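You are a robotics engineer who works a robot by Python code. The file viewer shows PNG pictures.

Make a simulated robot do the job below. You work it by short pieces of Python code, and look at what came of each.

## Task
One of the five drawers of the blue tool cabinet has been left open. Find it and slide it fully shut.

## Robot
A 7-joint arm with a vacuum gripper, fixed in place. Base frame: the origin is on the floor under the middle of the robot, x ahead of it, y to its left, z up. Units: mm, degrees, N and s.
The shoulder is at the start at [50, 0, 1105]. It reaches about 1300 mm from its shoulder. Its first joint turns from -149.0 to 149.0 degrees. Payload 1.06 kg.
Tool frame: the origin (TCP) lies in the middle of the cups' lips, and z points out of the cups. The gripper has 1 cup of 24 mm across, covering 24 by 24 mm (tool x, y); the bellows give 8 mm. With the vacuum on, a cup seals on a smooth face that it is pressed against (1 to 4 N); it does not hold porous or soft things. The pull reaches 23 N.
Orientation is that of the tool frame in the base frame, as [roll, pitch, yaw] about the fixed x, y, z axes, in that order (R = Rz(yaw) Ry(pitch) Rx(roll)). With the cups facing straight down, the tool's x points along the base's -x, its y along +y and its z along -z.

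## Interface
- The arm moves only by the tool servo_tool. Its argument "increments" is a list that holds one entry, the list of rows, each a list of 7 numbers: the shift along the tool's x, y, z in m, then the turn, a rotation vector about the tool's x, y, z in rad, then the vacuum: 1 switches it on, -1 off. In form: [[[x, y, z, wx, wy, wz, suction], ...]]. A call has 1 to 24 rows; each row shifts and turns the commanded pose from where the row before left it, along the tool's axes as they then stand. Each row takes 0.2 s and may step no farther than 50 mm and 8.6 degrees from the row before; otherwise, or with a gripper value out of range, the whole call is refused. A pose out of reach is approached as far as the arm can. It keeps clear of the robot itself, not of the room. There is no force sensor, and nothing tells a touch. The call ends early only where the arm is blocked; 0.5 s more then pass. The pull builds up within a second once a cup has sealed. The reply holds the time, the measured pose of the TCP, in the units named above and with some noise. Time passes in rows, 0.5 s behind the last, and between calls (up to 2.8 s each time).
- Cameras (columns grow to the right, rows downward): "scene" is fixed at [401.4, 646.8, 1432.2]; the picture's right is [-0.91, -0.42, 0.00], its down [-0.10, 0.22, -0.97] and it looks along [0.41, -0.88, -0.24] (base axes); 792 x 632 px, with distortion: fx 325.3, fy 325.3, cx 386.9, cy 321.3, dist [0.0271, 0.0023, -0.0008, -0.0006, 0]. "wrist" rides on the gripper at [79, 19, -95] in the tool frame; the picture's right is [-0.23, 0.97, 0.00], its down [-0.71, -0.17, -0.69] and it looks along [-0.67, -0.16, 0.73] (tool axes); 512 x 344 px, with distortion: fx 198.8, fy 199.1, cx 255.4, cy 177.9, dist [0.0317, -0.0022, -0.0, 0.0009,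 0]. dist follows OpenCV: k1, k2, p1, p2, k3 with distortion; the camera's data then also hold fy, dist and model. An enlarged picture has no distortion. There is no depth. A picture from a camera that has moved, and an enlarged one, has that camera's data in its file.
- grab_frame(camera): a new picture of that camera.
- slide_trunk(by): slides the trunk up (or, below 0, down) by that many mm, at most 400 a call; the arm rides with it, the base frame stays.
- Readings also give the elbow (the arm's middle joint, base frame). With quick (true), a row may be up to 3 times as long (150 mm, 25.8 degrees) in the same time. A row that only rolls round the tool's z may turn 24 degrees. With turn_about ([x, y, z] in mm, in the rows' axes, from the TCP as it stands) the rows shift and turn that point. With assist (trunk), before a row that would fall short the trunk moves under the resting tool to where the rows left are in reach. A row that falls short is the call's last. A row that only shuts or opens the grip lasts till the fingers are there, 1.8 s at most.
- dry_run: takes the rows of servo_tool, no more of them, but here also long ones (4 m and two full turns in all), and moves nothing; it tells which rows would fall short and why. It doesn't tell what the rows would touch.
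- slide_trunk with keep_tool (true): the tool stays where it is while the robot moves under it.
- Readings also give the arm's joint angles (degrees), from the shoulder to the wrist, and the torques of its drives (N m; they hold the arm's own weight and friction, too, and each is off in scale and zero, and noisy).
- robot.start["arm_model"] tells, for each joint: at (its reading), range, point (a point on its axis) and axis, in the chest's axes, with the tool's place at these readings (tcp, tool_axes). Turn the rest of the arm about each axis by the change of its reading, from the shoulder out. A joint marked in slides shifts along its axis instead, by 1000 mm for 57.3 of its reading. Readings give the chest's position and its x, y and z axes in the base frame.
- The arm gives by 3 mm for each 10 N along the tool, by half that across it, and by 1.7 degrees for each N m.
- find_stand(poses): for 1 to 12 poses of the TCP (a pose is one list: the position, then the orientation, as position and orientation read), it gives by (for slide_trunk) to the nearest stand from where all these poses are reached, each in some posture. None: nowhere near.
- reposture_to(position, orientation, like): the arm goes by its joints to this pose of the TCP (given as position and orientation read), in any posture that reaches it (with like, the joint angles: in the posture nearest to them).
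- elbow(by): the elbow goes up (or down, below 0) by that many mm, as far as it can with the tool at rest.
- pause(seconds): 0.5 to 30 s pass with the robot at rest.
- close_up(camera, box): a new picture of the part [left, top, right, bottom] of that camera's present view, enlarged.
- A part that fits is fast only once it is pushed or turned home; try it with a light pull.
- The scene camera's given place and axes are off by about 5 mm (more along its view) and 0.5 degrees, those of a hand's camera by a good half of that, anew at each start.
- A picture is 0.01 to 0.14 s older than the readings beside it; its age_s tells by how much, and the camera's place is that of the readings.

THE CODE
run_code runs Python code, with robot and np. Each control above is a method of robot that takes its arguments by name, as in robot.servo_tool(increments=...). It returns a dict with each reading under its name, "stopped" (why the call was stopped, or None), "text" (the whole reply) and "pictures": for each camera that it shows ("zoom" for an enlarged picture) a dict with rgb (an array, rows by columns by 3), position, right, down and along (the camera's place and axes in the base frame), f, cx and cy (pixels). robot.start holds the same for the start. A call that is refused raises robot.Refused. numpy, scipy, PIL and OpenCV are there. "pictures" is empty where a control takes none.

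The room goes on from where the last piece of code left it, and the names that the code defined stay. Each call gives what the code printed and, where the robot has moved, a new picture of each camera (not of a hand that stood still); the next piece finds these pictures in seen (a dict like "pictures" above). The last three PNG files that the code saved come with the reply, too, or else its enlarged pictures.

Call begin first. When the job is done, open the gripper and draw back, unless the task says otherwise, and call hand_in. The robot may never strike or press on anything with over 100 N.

Request:
begin()

```text
The code runs in /workdir/runs/start0.
time: 0.0
position: [344.2, -660.0, 1163.5]
orientation: [180.0, 0.0, -180.0]
joint angles: [66.0, 109.2, 8.7, 7.6, 0.0, -109.2, -66.1]
joint torques: [0.83, 21.07, 10.13, 7.47, -0.38, -0.04, -0.23]
elbow: [303.6, -573.2, 1323.5]
trunk travel left (down, up): [-600.0, 110.0]
chest position: [0.9, -0.8, 1104.8]
chest axes: [[1.0, 0.0002, 0.0], [-0.0002, 1.0, 0.0001], [0.0, -0.0001, 1.0]]
at 0 s; pictures: scene, wrist
```

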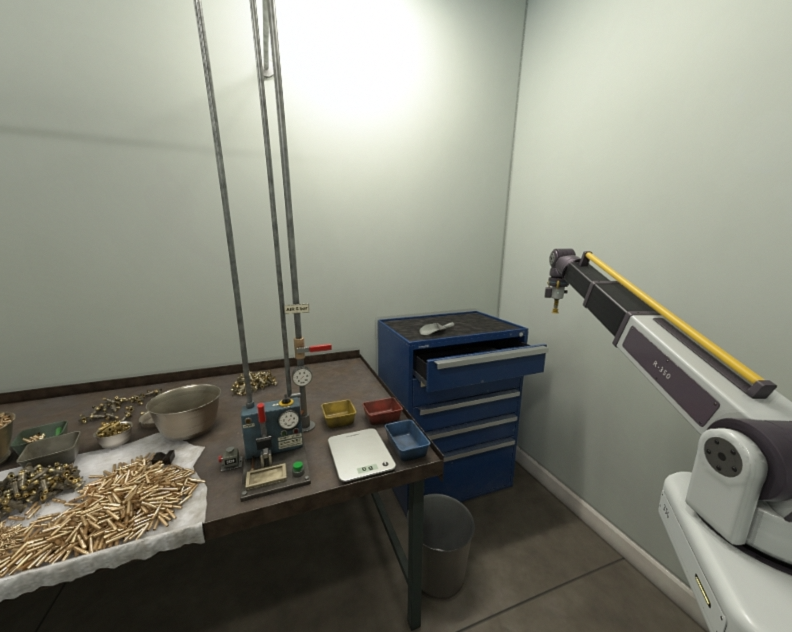

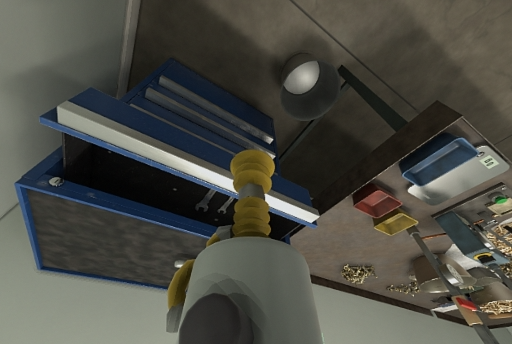

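```python
print(robot.start.keys())
for k,v in robot.start.items():
    if k not in('pictures','text'): print(k,v)
for c,p in robot.start['pictures'].items():
    print(c,{k:v for k,v in p.items() if k!='rgb'})
r=robot.close_up(camera='scene',box=[360,290,570,460])
print({k:v for k,v in r['pictures']['zoom'].items() if k!='rgb'})
Z0=r['pictures']['zoom']
r=robot.close_up(camera='wrist',box=[0,40,340,300])
Z1=r['pictures']['zoom']
print({k:v for k,v in r['pictures']['zoom'].items() if k!='rgb'})
```

```text
dict_keys(['stopped', 'text', 'time', 'position', 'orientation', 'joint angles', 'joint torques', 'elbow', 'trunk travel left (down, up)', 'chest position', 'chest axes', 'pictures', 'arm_model'])
stopped None
time 0.0
position [344.2, -660.0, 1163.5]
orientation [180.0, 0.0, -180.0]
joint angles [66.0, 109.2, 8.7, 7.6, 0.0, -109.2, -66.1]
joint torques [0.83, 21.07, 10.13, 7.47, -0.38, -0.04, -0.23]
elbow [303.6, -573.2, 1323.5]
trunk travel left (down, up) [-600.0, 110.0]
chest position [0.9, -0.8, 1104.8]
chest axes [[1.0, 0.0002, 0.0], [-0.0002, 1.0, 0.0001], [0.0, -0.0001, 1.0]]
arm_model {'at': [66.04, 109.22, 8.7, 7.59, 0.0, -109.22, -66.05], 'range': [[-147.0, 147.0], [38.0, 138.0], [0.0, 18.0], [0.0, 18.0], [-164.0, 164.0], [-115.0, 115.0], [-172.0, 172.0]], 'point': [[50.0, 0.1, -129.9], [50.0, 0.1, 0.1], [246.2, -441.5, 168.6], [304.7, -573.2, 218.8], [304.7, -573.2, 218.8], [343.1, -659.4, 251.8], [343.1, -659.5, 186.8]], 'axis': [[0.0, -0.0001, -1.0], [-0.9138, -0.4061, 0.0], [0.3834, -0.8629, 0.3293], [0.3834, -0.8629, 0.3293], [0.3834, -0.8629, 0.3293], [-0.9138, -0.4061, 0.0001], [0.0, -0.0001, -1.0]], 'slides': [False, False, True, True, False, False, False], 'tcp': [343.1, -659.5, 58.8], 'tool_axes': [[-1.0, -0.0002, 0.0], [-0.0002, 1.0, -0.0001], [0.0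, -0.0001, -1.0]]}
scene {'position': array([ 401.4,  646.8, 1432.2]), 'right': array([-0.9079, -0.4191,  0.    ]), 'down': array([-0.1006,  0.218 , -0.9708]), 'along': array([ 0.4069, -0.8814, -0.2401]), 'f': 325.3, 'cx': 386.9, 'cy': 321.3, 'fy': 325.3, 'dist': array([ 0.0271,  0.0023, -0.0008, -0.0006,  0.    ]), 'model': 'radial', 'age_s': 0.092}
wrist {'position': array([ 263.4, -639.2, 1257.6]), 'right': array([2.335e-01, 9.723e-01, 2.000e-04]), 'down': array([ 0.7081, -0.1702,  0.6853]), 'along': array([ 0.6664, -0.1598, -0.7283]), 'f': 198.8, 'cx': 255.4, 'cy': 177.9, 'fy': 199.1, 'dist': array([ 0.0317, -0.0022, -0.    ,  0.0009,  0.    ]), 'model': 'radial', 'age_s': 0.026}
{'position': array([ 401.4,  646.8, 1432.2]), 'right': array([-0.9079, -0.4191,  0.    ]), 'down': array([-0.1006,  0.218 , -0.9708]), 'along': array([ 0.4069, -0.8814, -0.2401]), 'f': 1214.0, 'cx': 107.2, 'cy': 116.6, 'age_s': 0.092}
{'position': array([ 263.4, -639.2, 1257.6]), 'right': array([2.335e-01, 9.723e-01, 2.000e-04]), 'down': array([ 0.7081, -0.1702,  0.6853]), 'along': array([ 0.6664, -0.1598, -0.7283]), 'f': 269.2, 'cx': 350.6, 'cy': 182.9, 'age_s': 0.026}
at 0 s; pictures: 002_zoom.png, 003_zoom.png
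```

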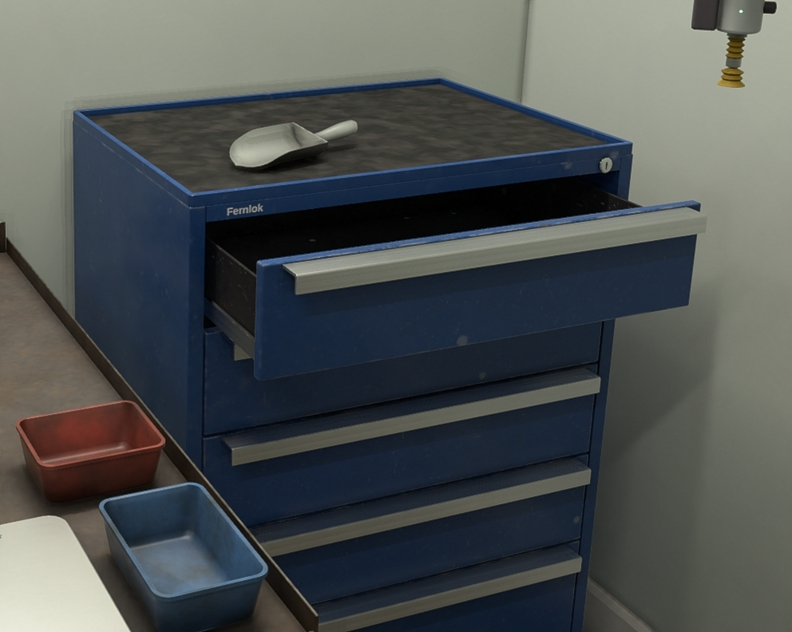

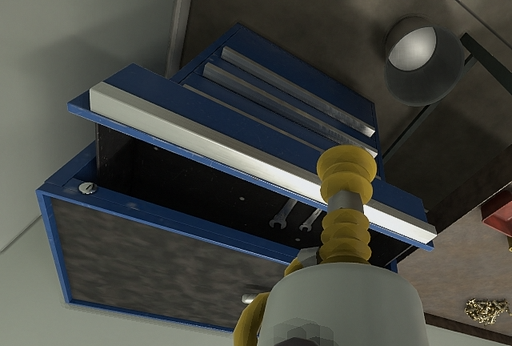

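```python
import cv2
def ray(p,u,v):
    if 'dist' in p and p['dist'] is not None:
        K=np.array([[p['f'],0,p['cx']],[0,p.get('fy',p['f']),p['cy']],[0,0,1]])
        x,y=cv2.undistortPoints(np.array([[[u,v]]],float),K,np.array(p['dist'],float))[0,0]
    else:
        x,y=(u-p['cx'])/p['f'],(v-p['cy'])/p['f']
    d=np.array(p['right'])*x+np.array(p['down'])*y+np.array(p['along'])
    return np.array(p['position'],float),d/np.linalg.norm(d)
def tri(*obs):
    A=np.zeros((3,3));b=np.zeros(3);rs=[ray(*o) for o in obs]
    for o,d in rs:
        M=np.eye(3)-np.outer(d,d);A+=M;b+=M@o
    X=np.linalg.solve(A,b)
    return X.round(1),[round(float(np.linalg.norm(np.cross(X-o,d))),1) for o,d in rs]
for n,a,b in [('drawer top R',(700,203),(68,103)),('drawer top L',(258,262),(434,245)),('cab top FR',(631,143),(37,190)),('lock',(605,164),(88,187)),('cab back R',(441,79),(67,302)),('drawer bot R',(689,305),(133,64)),('drawer bot L',(256,380),(421,198)),('handle R top front',(707,217),(90,90)),('handle L',(296,277),(436,235))]:
    print(n,tri((Z0,*a),(Z1,*b)))
```

```text
drawer top R (array([  333.2, -1008.1,   953.8]), [0.9, 0.9])
drawer top L (array([ 779.4, -582.7,  941.6]), [8.7, 8.7])
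cab top FR (array([  421.3, -1129.2,   991.4]), [2.8, 2.8])
lock (array([  450. , -1094.7,   966.1]), [3.7, 3.7])
cab back R (array([  734.8, -1446.9,   989.4]), [4.6, 4.6])
drawer bot R (array([  333.2, -1013.4,   813.8]), [1.2, 1.2])
drawer bot L (array([ 778.5, -583.5,  801.6]), [5.4, 5.4])
handle R top front (array([ 326.1, -974.3,  947.1]), [0.4, 0.4])
handle L (array([ 736.9, -577.3,  938.9]), [2.3, 2.3])
at 0 s; pictures: none, as the robot has not moved
```

```python
from scipy.spatial.transform import Rotation as Ro
S0=robot.start['pictures']['scene'];W0=robot.start['pictures']['wrist']
print('table corner',tri((S0,443,461),(W0,437,101)))
print('bin',tri((S0,448,515),(W0,308,85)))
state={'p':np.array(robot.start['position']),'R':Ro.from_euler('xyz',robot.start['orientation'],degrees=True)}
def rows_to(p0,R0,p1,R1,step=30,astep=6,s=-1):
    p1=np.array(p1,float)
    rv=(R0.inv()*R1).as_rotvec()
    n=int(max(1,np.ceil(np.linalg.norm(p1-p0)/step),np.ceil(np.degrees(np.linalg.norm(rv))/astep)))
    rows=[];R=R0
    for i in range(n):
        d=R.inv().apply((p1-p0)/n)/1000
        rows.append([*map(float,d),*map(float,rv/n),s])
        R=R*Ro.from_rotvec(rv/n)
    return rows
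def show(r):
    for k in ['stopped','time','position','orientation','joint angles','joint torques','chest position']: print(' ',k,r.get(k))
def go(p1,R1=None,step=30,astep=6,s=-1,verbose=True):
    if R1 is None:R1=state['R']
    rows=rows_to(state['p'],state['R'],p1,R1,step,astep,s)
    for i in range(0,len(rows),24):
        r=robot.servo_tool(increments=[rows[i:i+24]])
        if r['stopped']:
            state['p']=np.array(r['position']);state['R']=Ro.from_euler('xyz',r['orientation'],degrees=True)
            print('STOP',r['text']);return r
    state['p']=np.array(p1,float);state['R']=R1
    if verbose:show(r)
    return r
n_in=np.array([0.697,-0.717,0]);n_in/=np.linalg.norm(n_in)
xt=np.array([n_in[1],-n_in[0],0]);yt=np.cross(n_in,xt)
Rp=Ro.from_matrix(np.c_[xt,yt,n_in]);print(Rp.as_matrix(),Rp.as_euler('xyz',degrees=True))
C=np.array([556,-796,865.])
P1=C-130*n_in+[0,0,260]
rows=rows_to(state['p'],state['R'],P1,Rp);print(len(rows))
print(robot.dry_run(increments=[rows])['text'])
e=list(Rp.as_euler('xyz',degrees=True))
print(robot.find_stand(poses=[[*map(float,C+k*n_in),*map(float,e)] for k in(-130,0,170)])['text'])
```

```text
table corner (array([ 599.5, -238.5,  747.8]), [18.7, 18.7])
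bin (array([ 634.2, -484.3,  320.2]), [11.2, 11.2])
[[-7.17036570e-01  0.00000000e+00  6.97035550e-01]
 [-6.97035550e-01  1.38777878e-17 -7.17036570e-01]
 [ 0.00000000e+00 -1.00000000e+00  1.38777878e-17]] [ -90.            0.         -135.81035303]
17
every row is in reach
by: -100.0
at 0 s; pictures: scene, wrist
```

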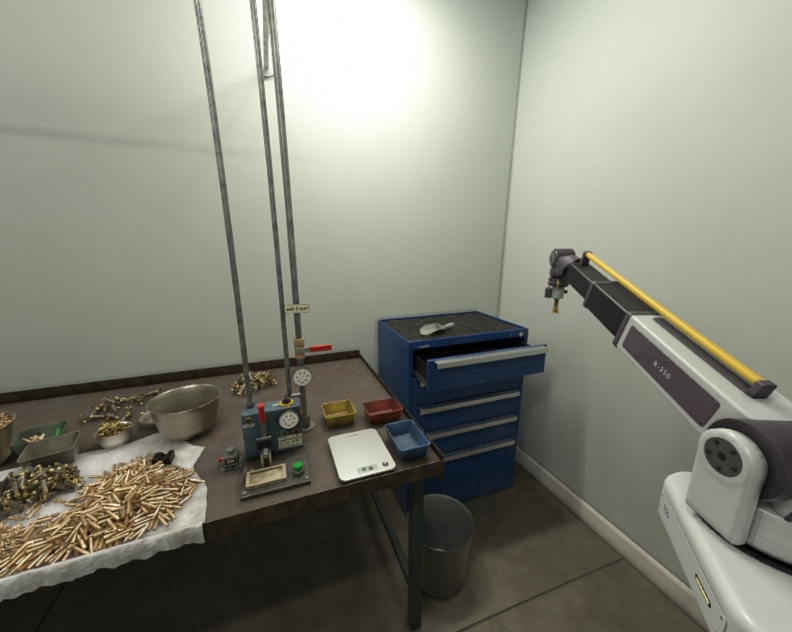

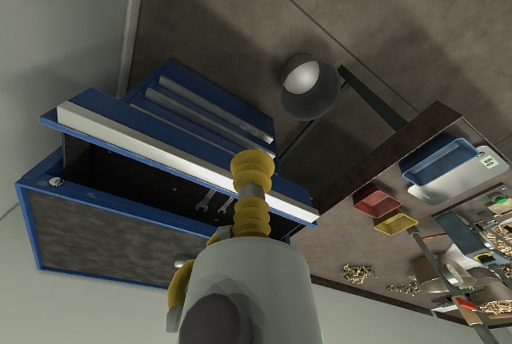

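```python
zd=np.array([0,0,-1.])
Rd=Ro.from_matrix(np.c_[xt,np.cross(zd,xt),zd])
r=go([480,-790,1150],Rd)
W1=r['pictures'].get('wrist')
```

```text
stopped None
  time 2.1
  position [478.2, -789.3, 1150.6]
  orientation [179.9, -0.2, -136.0]
  joint angles [61.5, 104.9, 13.4, 12.3, -0.2, -105.0, -105.5]
  joint torques [0.74, 26.48, 7.5, 5.9, -0.29, 0.04, -0.19]
  chest position [0.8, -0.7, 1104.8]
at 2 s; pictures: scene, wrist
```

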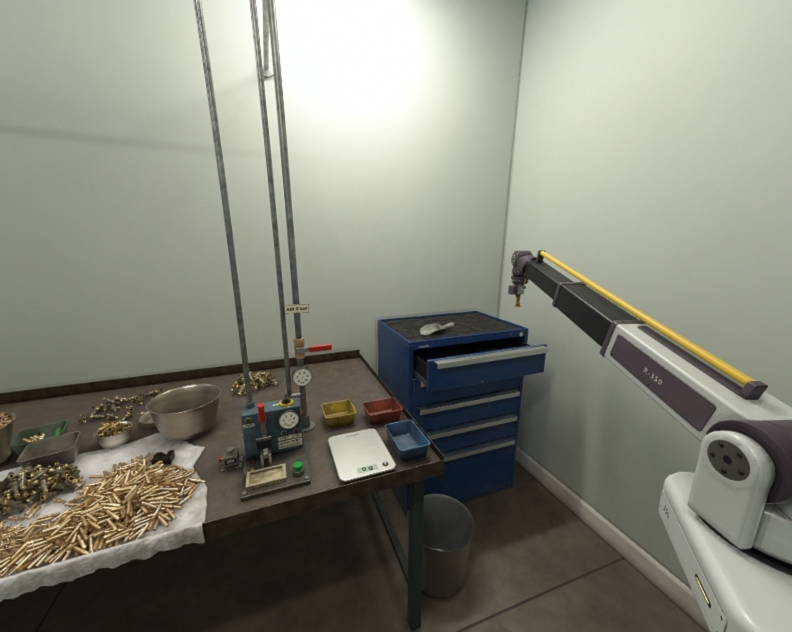

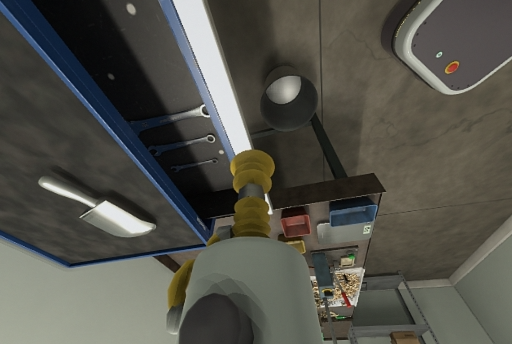

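```python
W1=seen['wrist']
r=go(P1+[0,0,20],Rp)
rows=rows_to(state['p'],state['R'],C-130*n_in,Rp,step=45)+rows_to(C-130*n_in,Rp,C+170*n_in,Rp,step=45)
print(robot.dry_run(increments=[rows])['text'])
```

```text
stopped None
  time 5.7
  position [464.3, -700.7, 1145.4]
  orientation [-90.0, -0.2, -135.9]
  joint angles [63.6, 93.7, 4.8, 3.8, 78.5, -18.1, -168.1]
  joint torques [1.06, 19.18, 1.01, 1.16, -0.23, -0.04, -0.21]
  chest position [0.9, -0.8, 1104.8]
would fall short: row 1, 2, 3, 4, 5, 6, 7 (row 1: joint 7 at its end (1 is at the shoulder); short by 12.0 mm and 1.0 degrees; another posture of the arm reaches the last pose; with assist the robot looks for a place from which the rows are in reach)
at 6 s; pictures: scene, wrist
```

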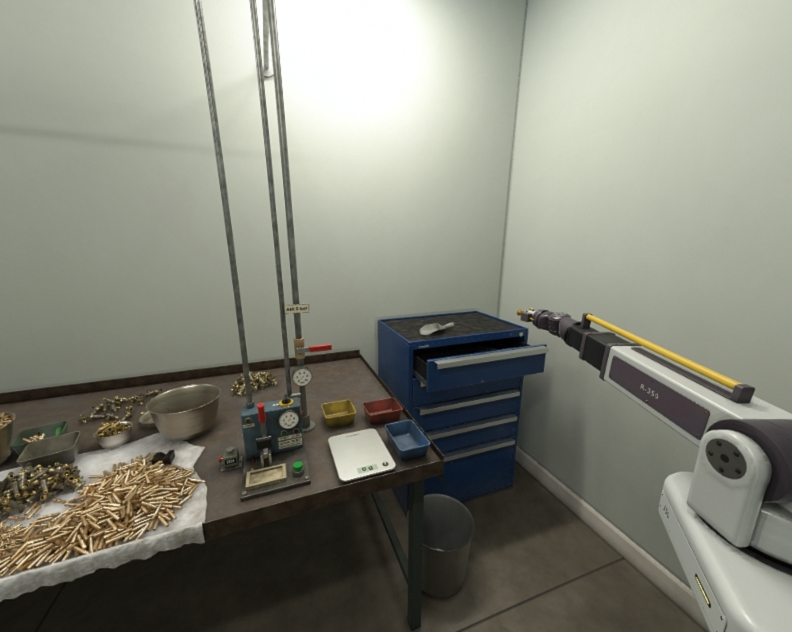

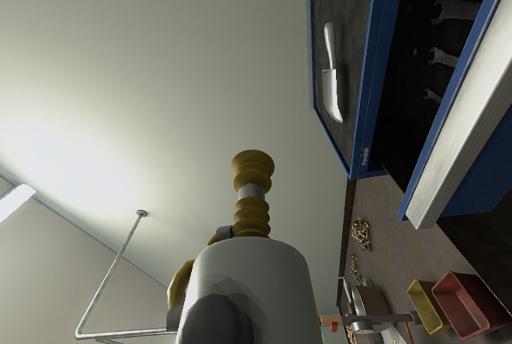

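```python
W2=seen['wrist']
try:
    r=robot.reposture_to(position=[float(x) for x in state['p']],orientation=[float(x) for x in e],like=[63.6,93.7,4.8,3.8,-101.5,18.1,11.9]);show(r)
except robot.Refused as ex: print(ex)
rows=rows_to(state['p'],state['R'],C-130*n_in,Rp,step=45)+rows_to(C-130*n_in,Rp,C+170*n_in,Rp,step=45)
print(robot.dry_run(increments=[rows])['text'])
```

```text
stopped None
  time 11.4
  position [465.0, -703.7, 1144.4]
  orientation [-89.8, 0.1, -135.8]
  joint angles [63.6, 93.6, 4.8, 3.9, -100.9, 18.1, 11.5]
  joint torques [0.8, 19.41, 1.35, 1.07, -0.23, -0.28, -0.19]
  chest position [0.9, -0.8, 1104.8]
every row is in reach
at 11 s; pictures: scene, wrist
```

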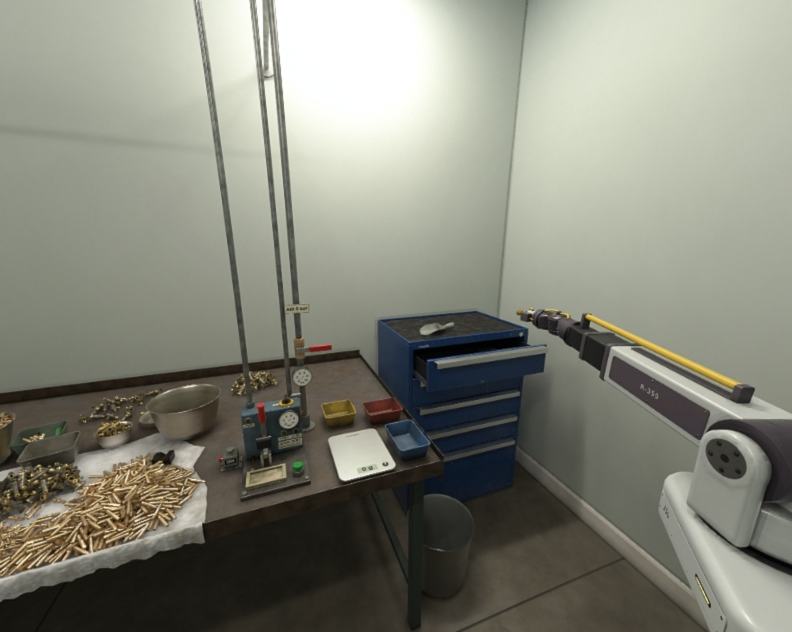

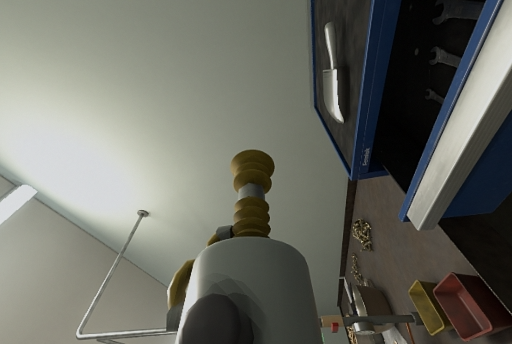

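```python
W2=seen['wrist']
r=go(C-130*n_in+[0,0,130]); W3=robot.grab_frame(camera='wrist')['pictures']['wrist']
r=go(C-130*n_in)
W4=robot.grab_frame(camera='wrist')['pictures']['wrist']
from PIL import Image
def save(p,name,k=3):
    Image.fromarray(p['rgb']).resize((p['rgb'].shape[1]*k,p['rgb'].shape[0]*k),Image.BICUBIC).save(name)
save(W2,'w2.png');save(W3,'w3.png');save(W4,'w4.png')
```

```text
stopped None
  time 12.9
  position [465.1, -702.6, 994.9]
  orientation [-89.8, 0.1, -135.8]
  joint angles [63.5, 80.0, 5.0, 4.1, -61.0, 20.3, -30.5]
  joint torques [0.93, 19.53, -7.4, -5.29, -0.21, 0.22, -0.23]
  chest position [0.9, -0.7, 1104.9]
  stopped None
  time 14.4
  position [464.3, -701.9, 864.5]
  orientation [-89.8, 0.1, -135.8]
  joint angles [63.5, 69.0, 6.0, 5.1, -41.5, 27.3, -51.8]
  joint torques [0.47, 19.58, -12.76, -9.23, -0.17, 0.41, -0.26]
  chest position [0.8, -0.7, 1104.9]
at 14 s; pictures: scene, wrist, w2.png, w3.png, w4.png
```

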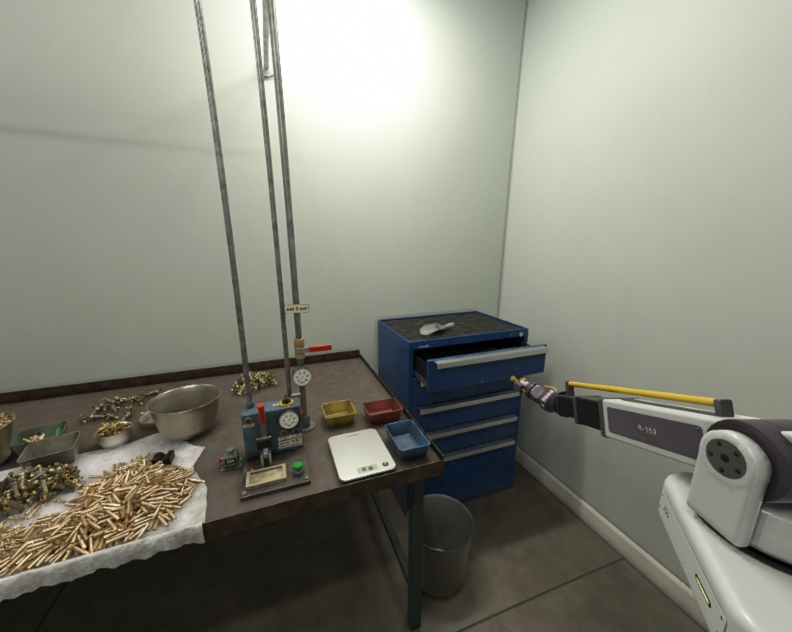

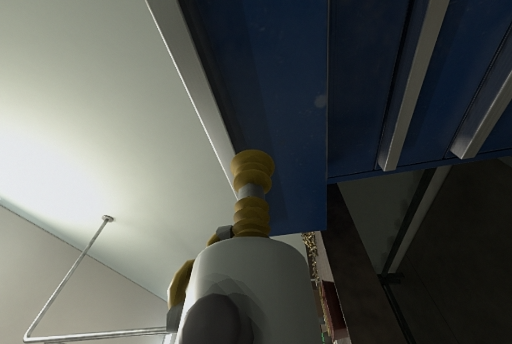

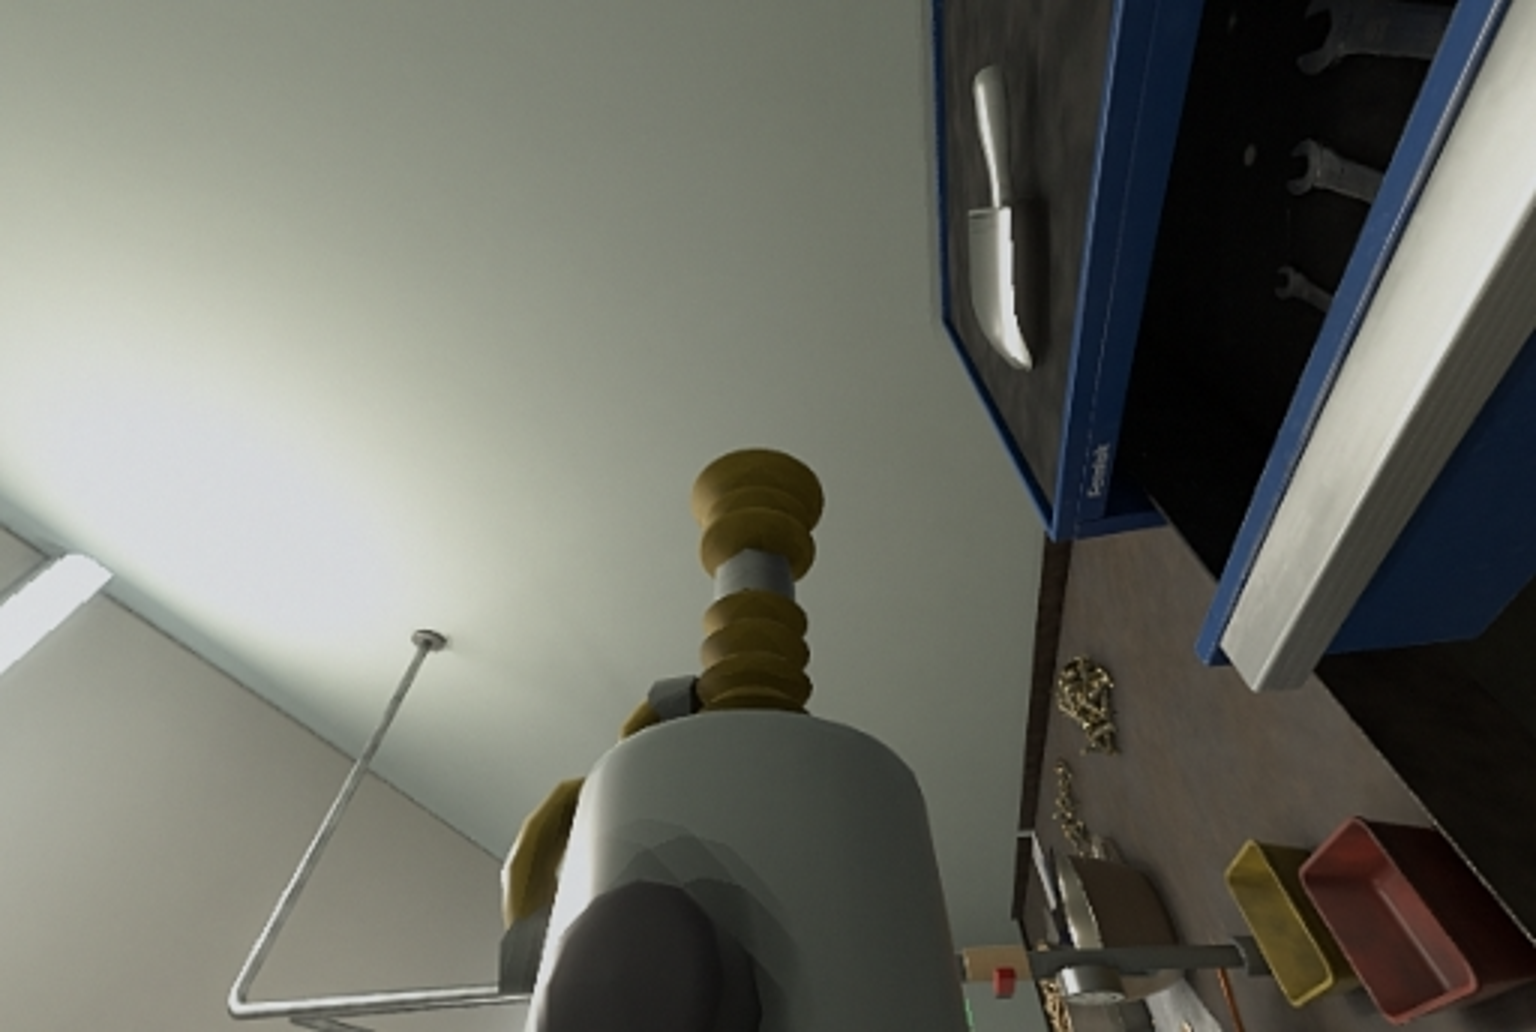

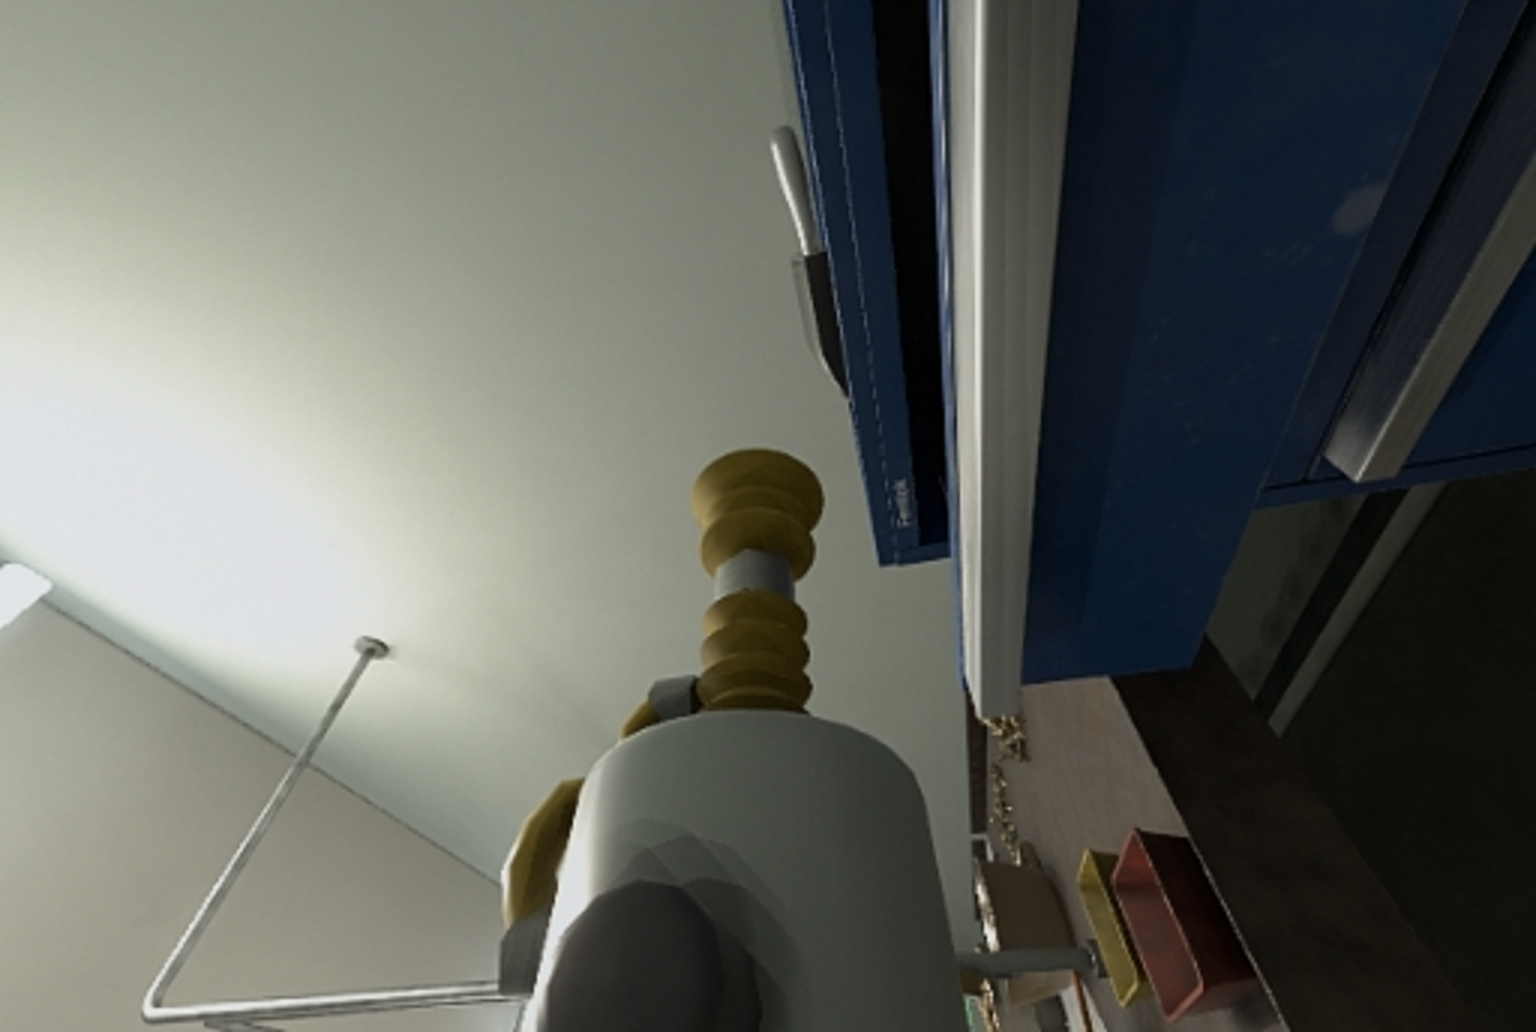

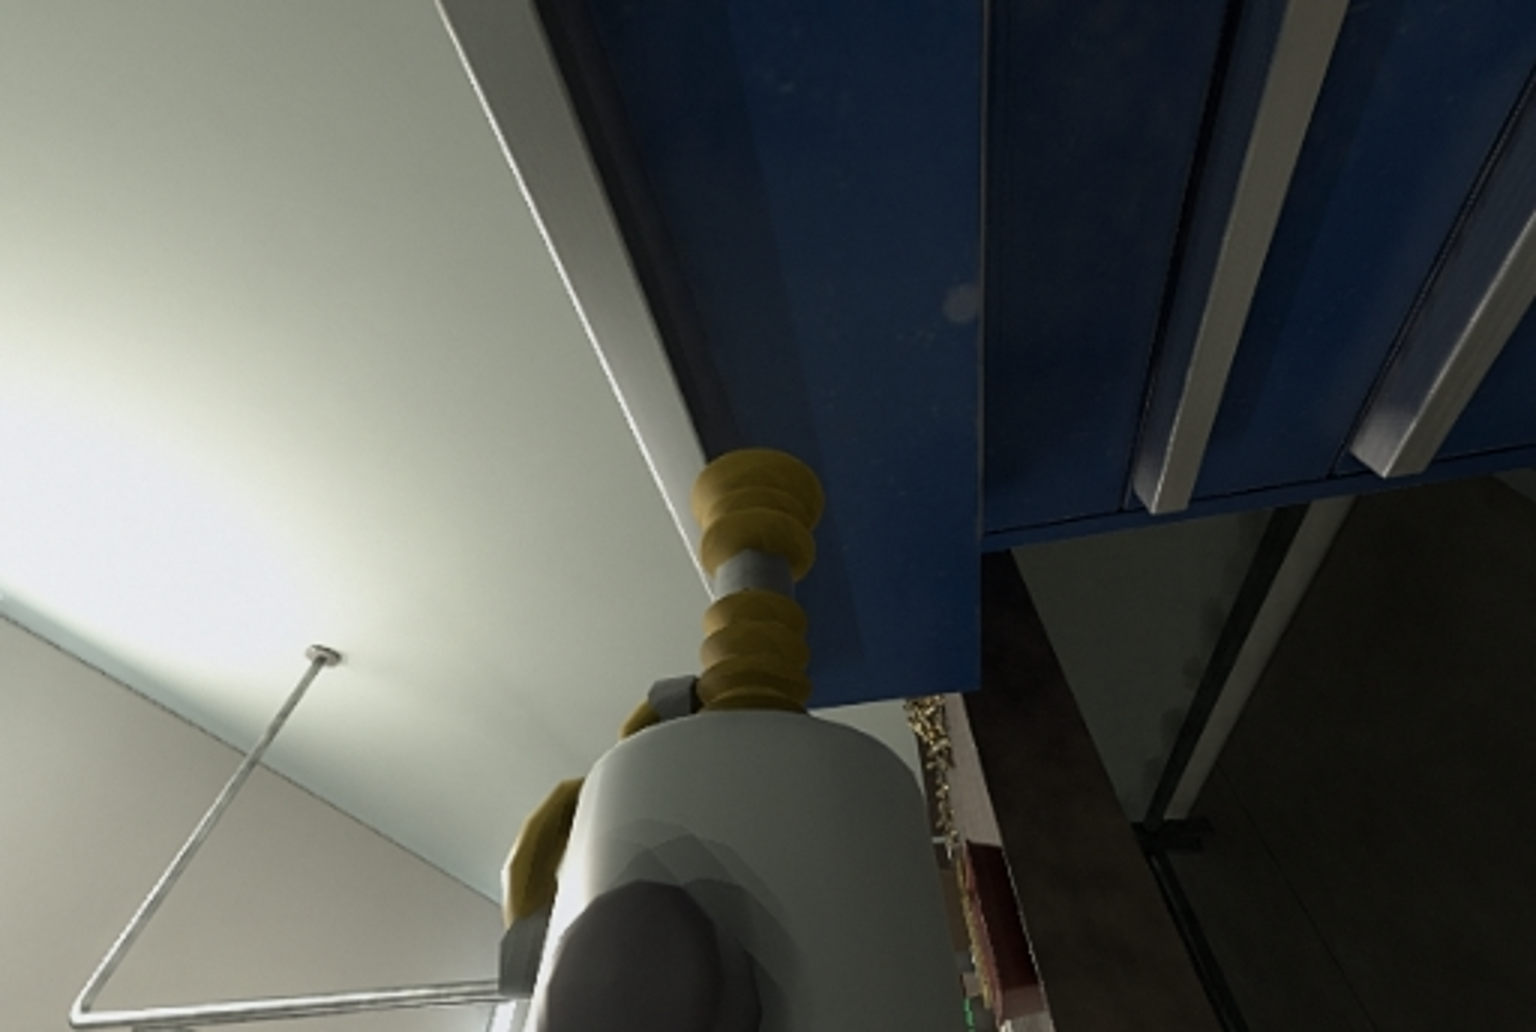

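```python
def o(p,u,v,k=3): return (p,(u+.5)/k-.5,(v+.5)/k-.5)
def rep(n,*obs):
    X,res=tri(*obs);print(n,X,res,'depth',round(float((X-C)@n_in),1),'lat',round(float((X-C)@xt),1));return X
rep('drawer BL',o(W2,1476,637),o(W3,1192,666),o(W4,980,690))
rep('spot',o(W3,1358,210),o(W4,962,302))
rep('spot+scene',o(W3,1358,210),o(W4,962,302),(Z0,462,341))
rep('cab top FL',o(W2,1056,542),o(W3,880,566))
rep('Fernlok',o(W2,1099,471),o(W3,903,503))
rep('Fernlok+s',o(W2,1099,471),o(W3,903,503),(Z0,245,210))
rep('opening TL',o(W2,1106,517),o(W3,920,546))
rep('handle3 end bot',o(W3,1394,477),o(W4,1187,511))
rep('handle3 end top',o(W3,1359,482),o(W4,1153,514))
rep('handle1 end bot',o(W2,1303,686),o(W3,1020,713))
rep('handle1 end top',o(W2,1256,691),o(W3,982,718))
rep('drawer TL',o(W2,1208,666),(Z0,260,263))
rep('drawer3 TL',o(W3,1305,479),o(W4,1124,511))
```

```text
drawer BL [ 775.8 -584.2  788.9] [1.1, 2.2, 1.1] depth 1.3 lat -305.2
spot [ 580.2 -777.7  795.5] [0.2, 0.2] depth 3.7 lat -30.1
spot+scene [ 581.1 -779.3  800.5] [5.0, 5.4, 10.2] depth 5.5 lat -29.6
cab top FL [ 898.2 -674.7  967.9] [2.2, 2.2] depth 151.5 lat -329.9
Fernlok [ 850.4 -724.9  941.1] [1.6, 1.6] depth 154.2 lat -260.7
Fernlok+s [ 846.3 -726.   947.3] [5.3, 6.0, 10.7] depth 152.2 lat -256.9
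opening TL [ 882.4 -688.   931.1] [1.1, 1.1] depth 150.1 lat -309.3
handle3 end bot [ 838.6 -682.2  613.5] [1.6, 1.6] depth 115.4 lat -282.0
handle3 end top [ 830.7 -683.4  639.4] [0.9, 0.9] depth 110.7 lat -275.5
handle1 end bot [ 738.7 -577.2  901.8] [1.0, 1.0] depth -29.5 lat -283.5
handle1 end top [ 740.1 -576.5  924.3] [0.8, 0.8] depth -29.1 lat -285.0
drawer TL [ 778.7 -586.1  938.1] [9.5, 9.5] depth 4.7 lat -306.0
drawer3 TL [ 879.9 -690.3  639.1] [2.2, 2.2] depth 150.0 lat -305.9
at 14 s; pictures: none, as the robot has not moved
```

```python
C2=C.copy();C2[2]=850
def push(d,step=5):
    r=go(C2+d*n_in,step=step,verbose=False)
    p=np.array(r['position'])
    print(d,'meas depth',round(float((p-C2)@n_in),1),'lat',round(float((p-C2)@xt),1),'z',p[2],r['orientation'],r['joint torques'],r['stopped'])
    return r
push(-60,20);push(-30,10);push(-15);push(-5,3);push(5,2.5);push(15,2.5);push(30,4);r=push(60,5)
robot.close_up(camera='scene',box=[400,310,570,440]);
```

```text
-60 meas depth -61.0 lat -0.3 z 850.0 [-89.9, 0.0, -135.9] [0.84, 21.47, -12.82, -9.65, -0.13, 0.43, -0.3] None
-30 meas depth -28.6 lat 0.1 z 848.5 [-89.9, 0.0, -135.8] [0.17, 21.56, -12.45, -9.04, -0.11, 0.43, -0.32] None
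-15 meas depth -14.4 lat -0.6 z 849.9 [-89.9, 0.0, -135.8] [0.94, 22.02, -12.19, -9.19, -0.2, 0.48, -0.34] None
-5 meas depth -4.4 lat 1.8 z 849.6 [-89.9, 0.0, -135.8] [0.98, 23.03, -11.98, -9.1, -0.21, 0.45, -0.27] None
5 meas depth 4.9 lat -0.3 z 849.9 [-89.9, 0.0, -135.9] [1.08, 22.5, -12.1, -9.26, -0.09, 0.54, -0.28] None
15 meas depth 15.8 lat 0.6 z 848.8 [-89.9, 0.0, -135.9] [0.88, 23.9, -11.05, -8.21, -0.14, 0.55, -0.28] None
30 meas depth 29.1 lat 0.2 z 849.8 [-89.9, 0.1, -135.9] [0.45, 26.08, -7.44, -4.55, -0.21, 0.62, -0.22] None
60 meas depth 57.8 lat -0.9 z 849.3 [-89.9, 0.1, -135.9] [-0.09, 26.59, -6.85, -3.79, -0.21, 0.45, -0.27] None
at 25 s; pictures: scene, wrist, 028_zoom.png
```

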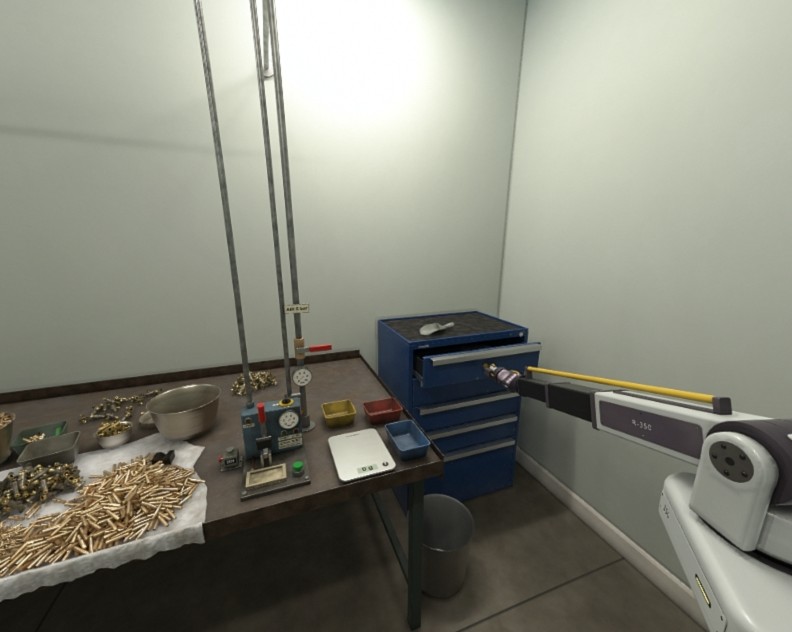

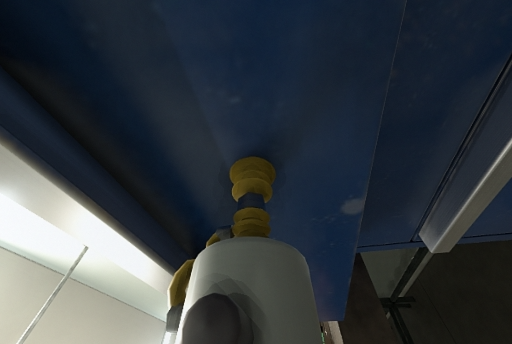

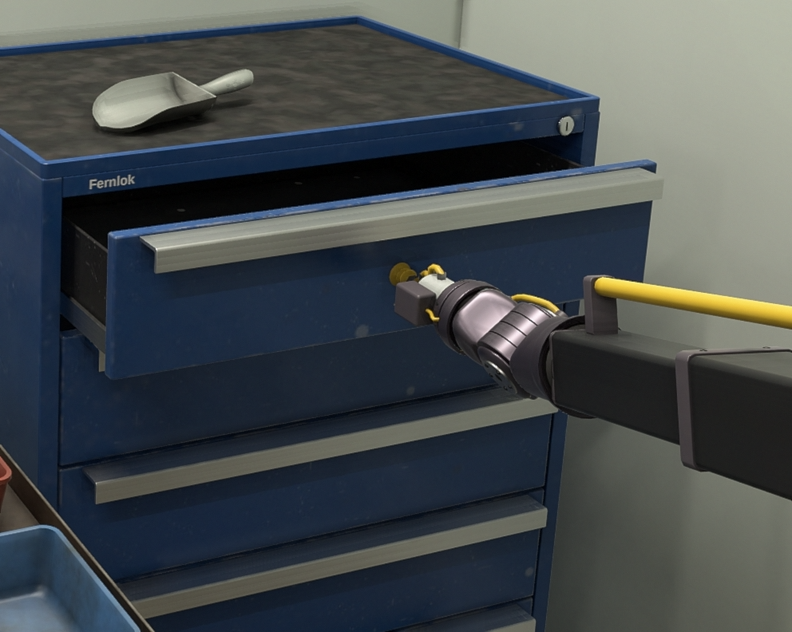

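```python
for d,st in [(90,5),(115,5),(130,4),(140,3),(146,2),(151,2)]:
    r=push(d,st)
    if r['stopped'] or r['joint torques'][2]>8: break
robot.close_up(camera='scene',box=[400,310,550,430]);
```

```text
90 meas depth 88.7 lat -0.2 z 849.7 [-89.9, 0.1, -135.9] [0.55, 28.71, -7.28, -3.44, -0.07, 0.75, -0.27] None
115 meas depth 114.0 lat -1.2 z 849.6 [-89.9, 0.1, -135.9] [1.33, 28.85, -6.5, -3.03, -0.1, 0.49, -0.3] None
130 meas depth 128.2 lat -0.3 z 849.0 [-89.7, -0.1, -135.9] [2.38, 29.38, -6.16, -2.75, -0.08, 0.45, -0.29] None
140 meas depth 137.3 lat -1.2 z 849.9 [-89.7, -0.1, -135.9] [2.66, 29.49, -5.21, -2.28, -0.11, 0.4, -0.21] None
146 meas depth 143.3 lat -1.0 z 851.2 [-89.9, 0.1, -136.0] [2.45, 30.2, -5.5, -2.29, -0.02, 0.37, -0.29] None
151 meas depth 149.0 lat -2.4 z 849.2 [-89.9, 0.1, -136.0] [2.17, 29.56, -5.17, -2.02, -0.1, 0.33, -0.29] None
at 33 s; pictures: scene, wrist, 036_zoom.png
```

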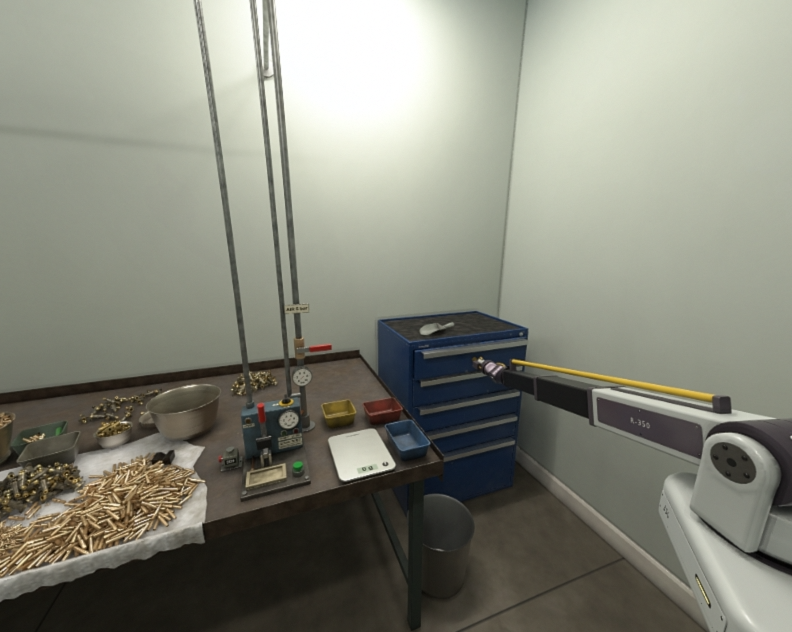

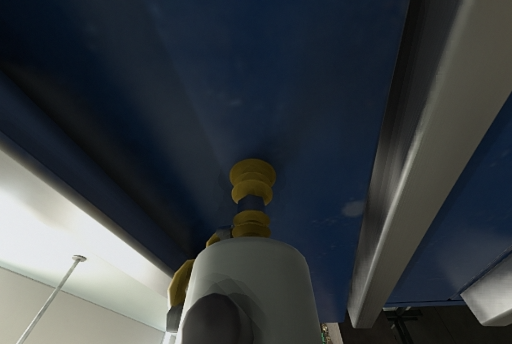

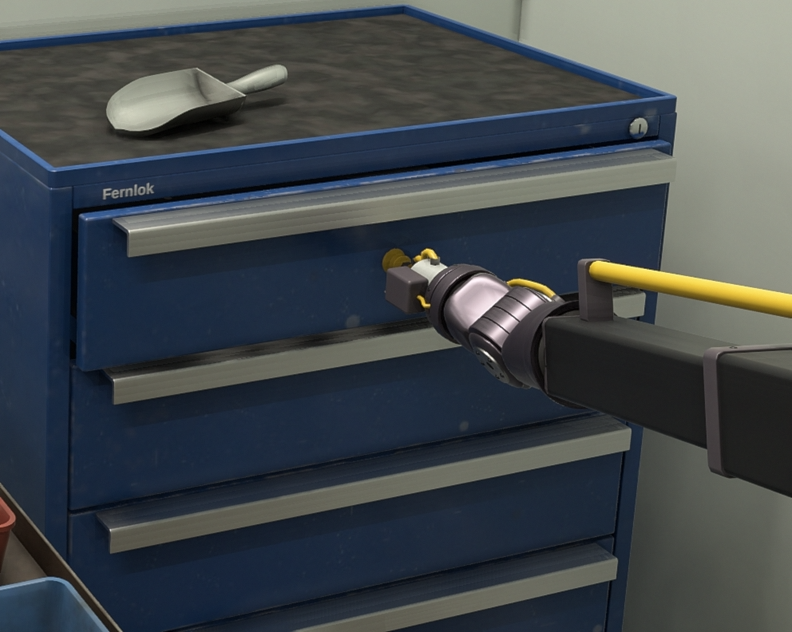

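```python
for d in range(153,182,2):
    r=push(d,2)
    if r['stopped'] or r['joint torques'][2]>5: break
D=d
robot.close_up(camera='scene',box=[400,310,550,430]);
```

```text
153 meas depth 150.8 lat -1.3 z 849.6 [-89.9, 0.1, -136.0] [2.42, 29.67, -5.66, -2.44, -0.17, 0.35, -0.21] None
155 meas depth 155.5 lat 0.7 z 849.4 [-89.9, 0.1, -136.0] [1.89, 28.98, -8.7, -5.55, -0.25, 0.45, -0.29] None
157 meas depth 158.0 lat 0.5 z 850.5 [-89.9, 0.1, -136.0] [1.77, 28.03, -8.2, -5.74, -0.21, 0.34, -0.23] None
159 meas depth 158.2 lat 0.5 z 850.8 [-89.9, 0.1, -136.0] [0.95, 27.41, -9.91, -7.16, -0.18, 0.53, -0.32] None
161 meas depth 162.0 lat 0.7 z 848.4 [-90.0, 0.0, -135.8] [1.12, 27.8, -10.71, -7.61, -0.3, 0.48, -0.25] None
163 meas depth 162.8 lat 0.4 z 848.7 [-89.9, 0.0, -135.9] [1.01, 27.49, -10.04, -7.35, -0.29, 0.46, -0.25] None
165 meas depth 164.1 lat -0.5 z 850.0 [-89.9, 0.0, -135.9] [0.11, 28.85, -9.26, -6.63, -0.11, 0.72, -0.31] None
167 meas depth 166.8 lat 0.3 z 849.8 [-89.9, 0.1, -135.9] [-0.89, 28.41, -8.36, -5.97, -0.37, 0.55, -0.23] None
169 meas depth 167.8 lat 0.5 z 850.8 [-89.9, -0.1, -135.7] [-0.18, 28.91, -6.65, -4.29, -0.23, 0.53, -0.31] None
171 meas depth 169.4 lat 0.0 z 848.8 [-89.9, -0.1, -135.7] [-0.93, 28.93, -6.36, -3.19, -0.17, 0.53, -0.29] None
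173 meas depth 172.2 lat 0.5 z 850.2 [-89.9, -0.1, -135.7] [-1.49, 29.54, -5.42, -2.85, -0.26, 0.61, -0.27] None
175 meas depth 172.5 lat 0.5 z 850.2 [-89.9, -0.1, -135.7] [-2.44, 30.56, -3.04, 0.35, -0.38, 0.79, -0.21] None
177 meas depth 172.7 lat 0.4 z 850.2 [-89.9, -0.1, -135.7] [-1.54, 33.91, 0.42, 4.32, -0.04, 1.06, -0.3] None
179 meas depth 172.8 lat 0.5 z 850.3 [-89.9, -0.1, -135.7] [-1.5, 35.25, 2.54, 6.23, 0.03, 1.0, -0.32] None
181 meas depth 173.1 lat -0.6 z 850.6 [-89.8, 0.0, -135.9] [-1.74, 36.22, 8.69, 13.12, 0.0, 0.84, -0.37] None
at 42 s; pictures: scene, wrist, 053_zoom.png
```

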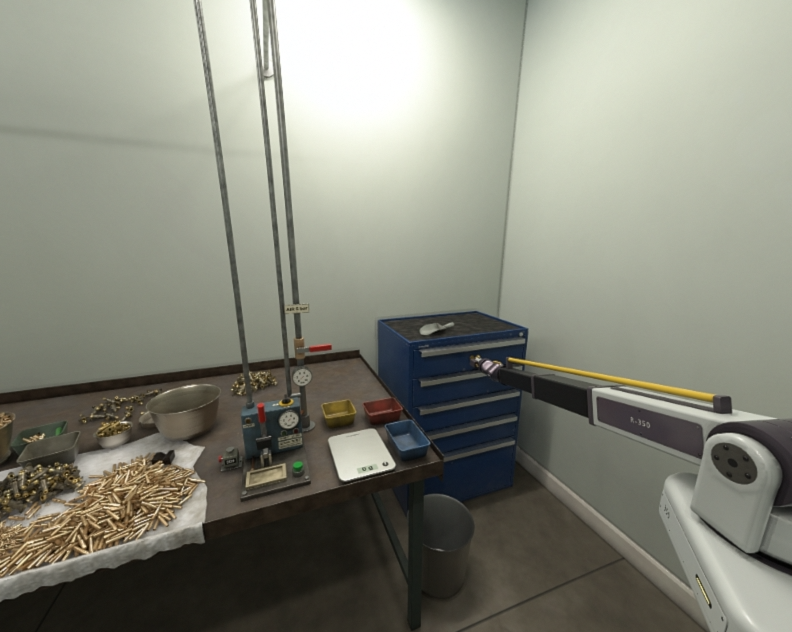

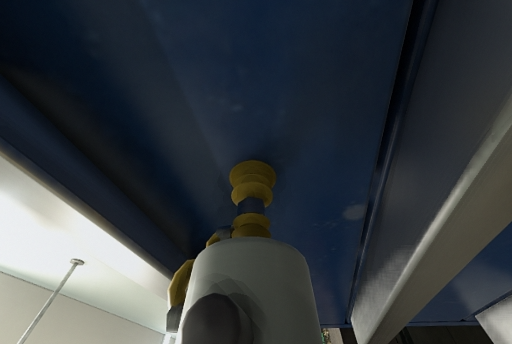

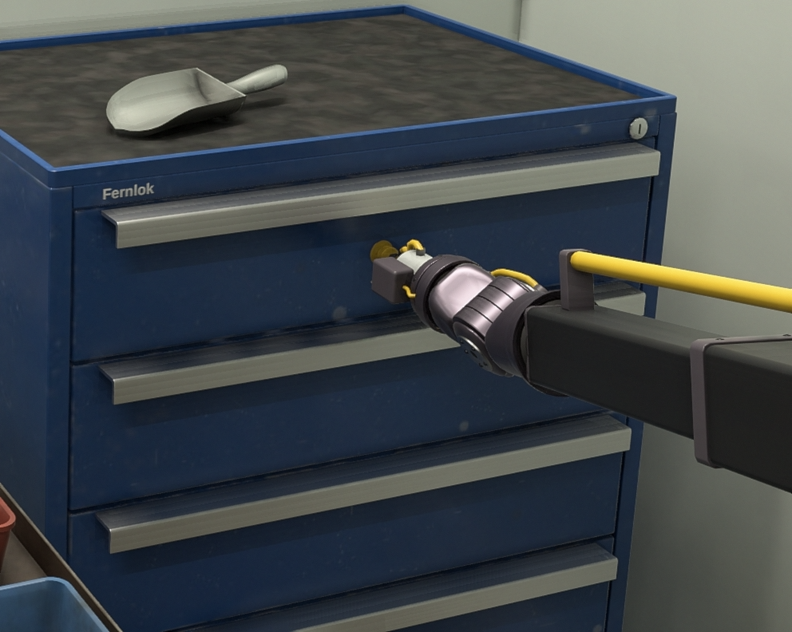

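```python
push(155,3);push(100,10);push(-20,20)
robot.pause(seconds=3)
robot.close_up(camera='scene',box=[400,310,550,430]);
robot.close_up(camera='wrist',box=[150,60,450,262]);
```

```text
155 meas depth 155.9 lat -0.8 z 849.8 [-89.9, 0.0, -135.8] [0.41, 26.8, -10.16, -7.41, -0.16, 0.48, -0.3] None
100 meas depth 100.7 lat 0.7 z 849.7 [-89.9, 0.0, -135.9] [0.84, 25.72, -10.91, -7.86, -0.22, 0.58, -0.27] None
-20 meas depth -19.4 lat 0.6 z 848.8 [-89.9, 0.0, -135.8] [0.32, 21.91, -12.03, -8.99, -0.11, 0.55, -0.33] None
at 51 s; pictures: scene, wrist, 059_zoom.png, 060_zoom.png
```

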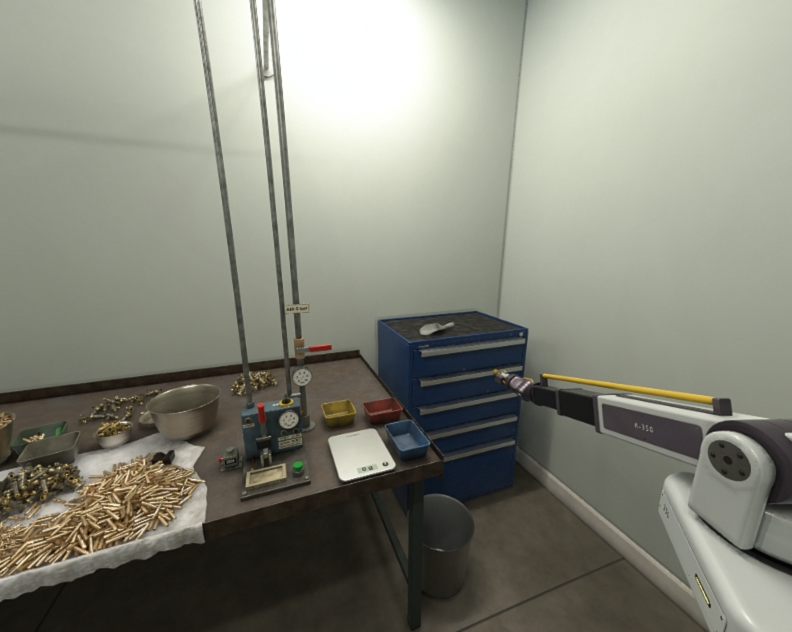

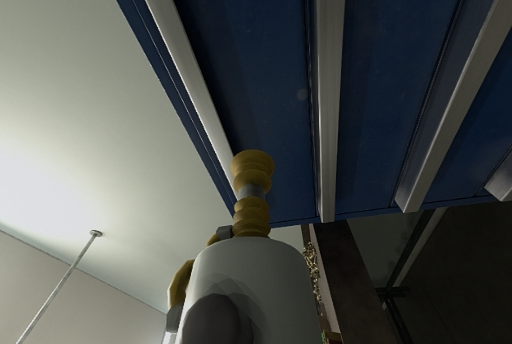

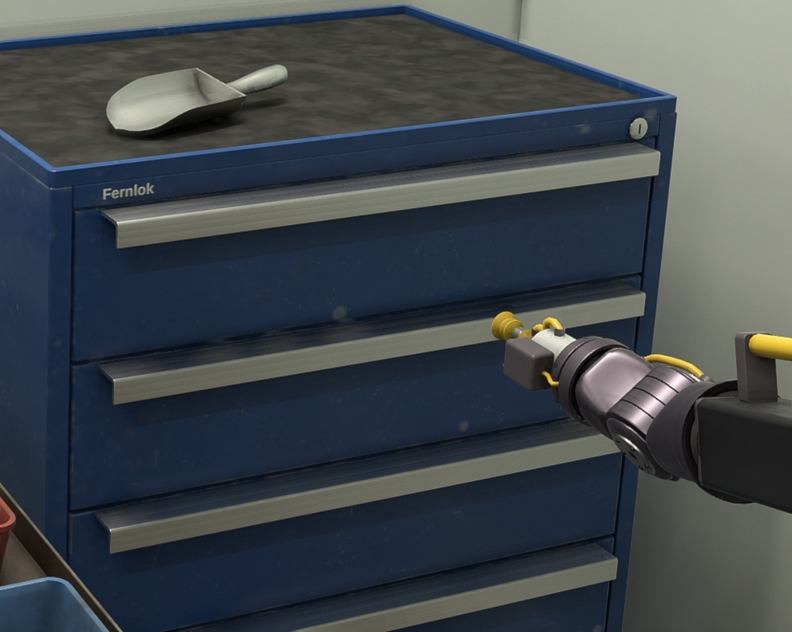

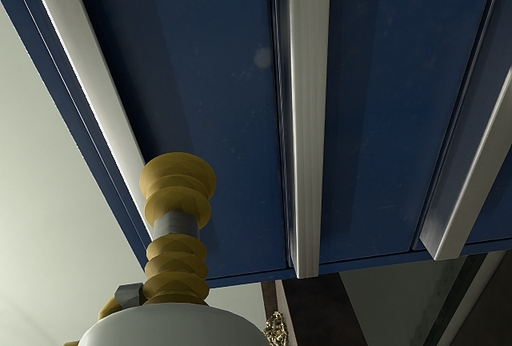

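```python
r=go(C2-120*n_in+[0,0,60],step=20)
robot.close_up(camera='scene',box=[350,300,600,510]);
```

```text
stopped None
  time 52.6
  position [473.6, -711.2, 910.4]
  orientation [-90.0, 0.0, -135.9]
  joint angles [63.3, 73.0, 5.8, 5.0, -47.0, 24.2, -45.6]
  joint torques [0.22, 18.93, -11.1, -7.94, -0.1, 0.56, -0.32]
  chest position [1.0, 0.4, 1103.9]
at 53 s; pictures: scene, wrist, 063_zoom.png
```

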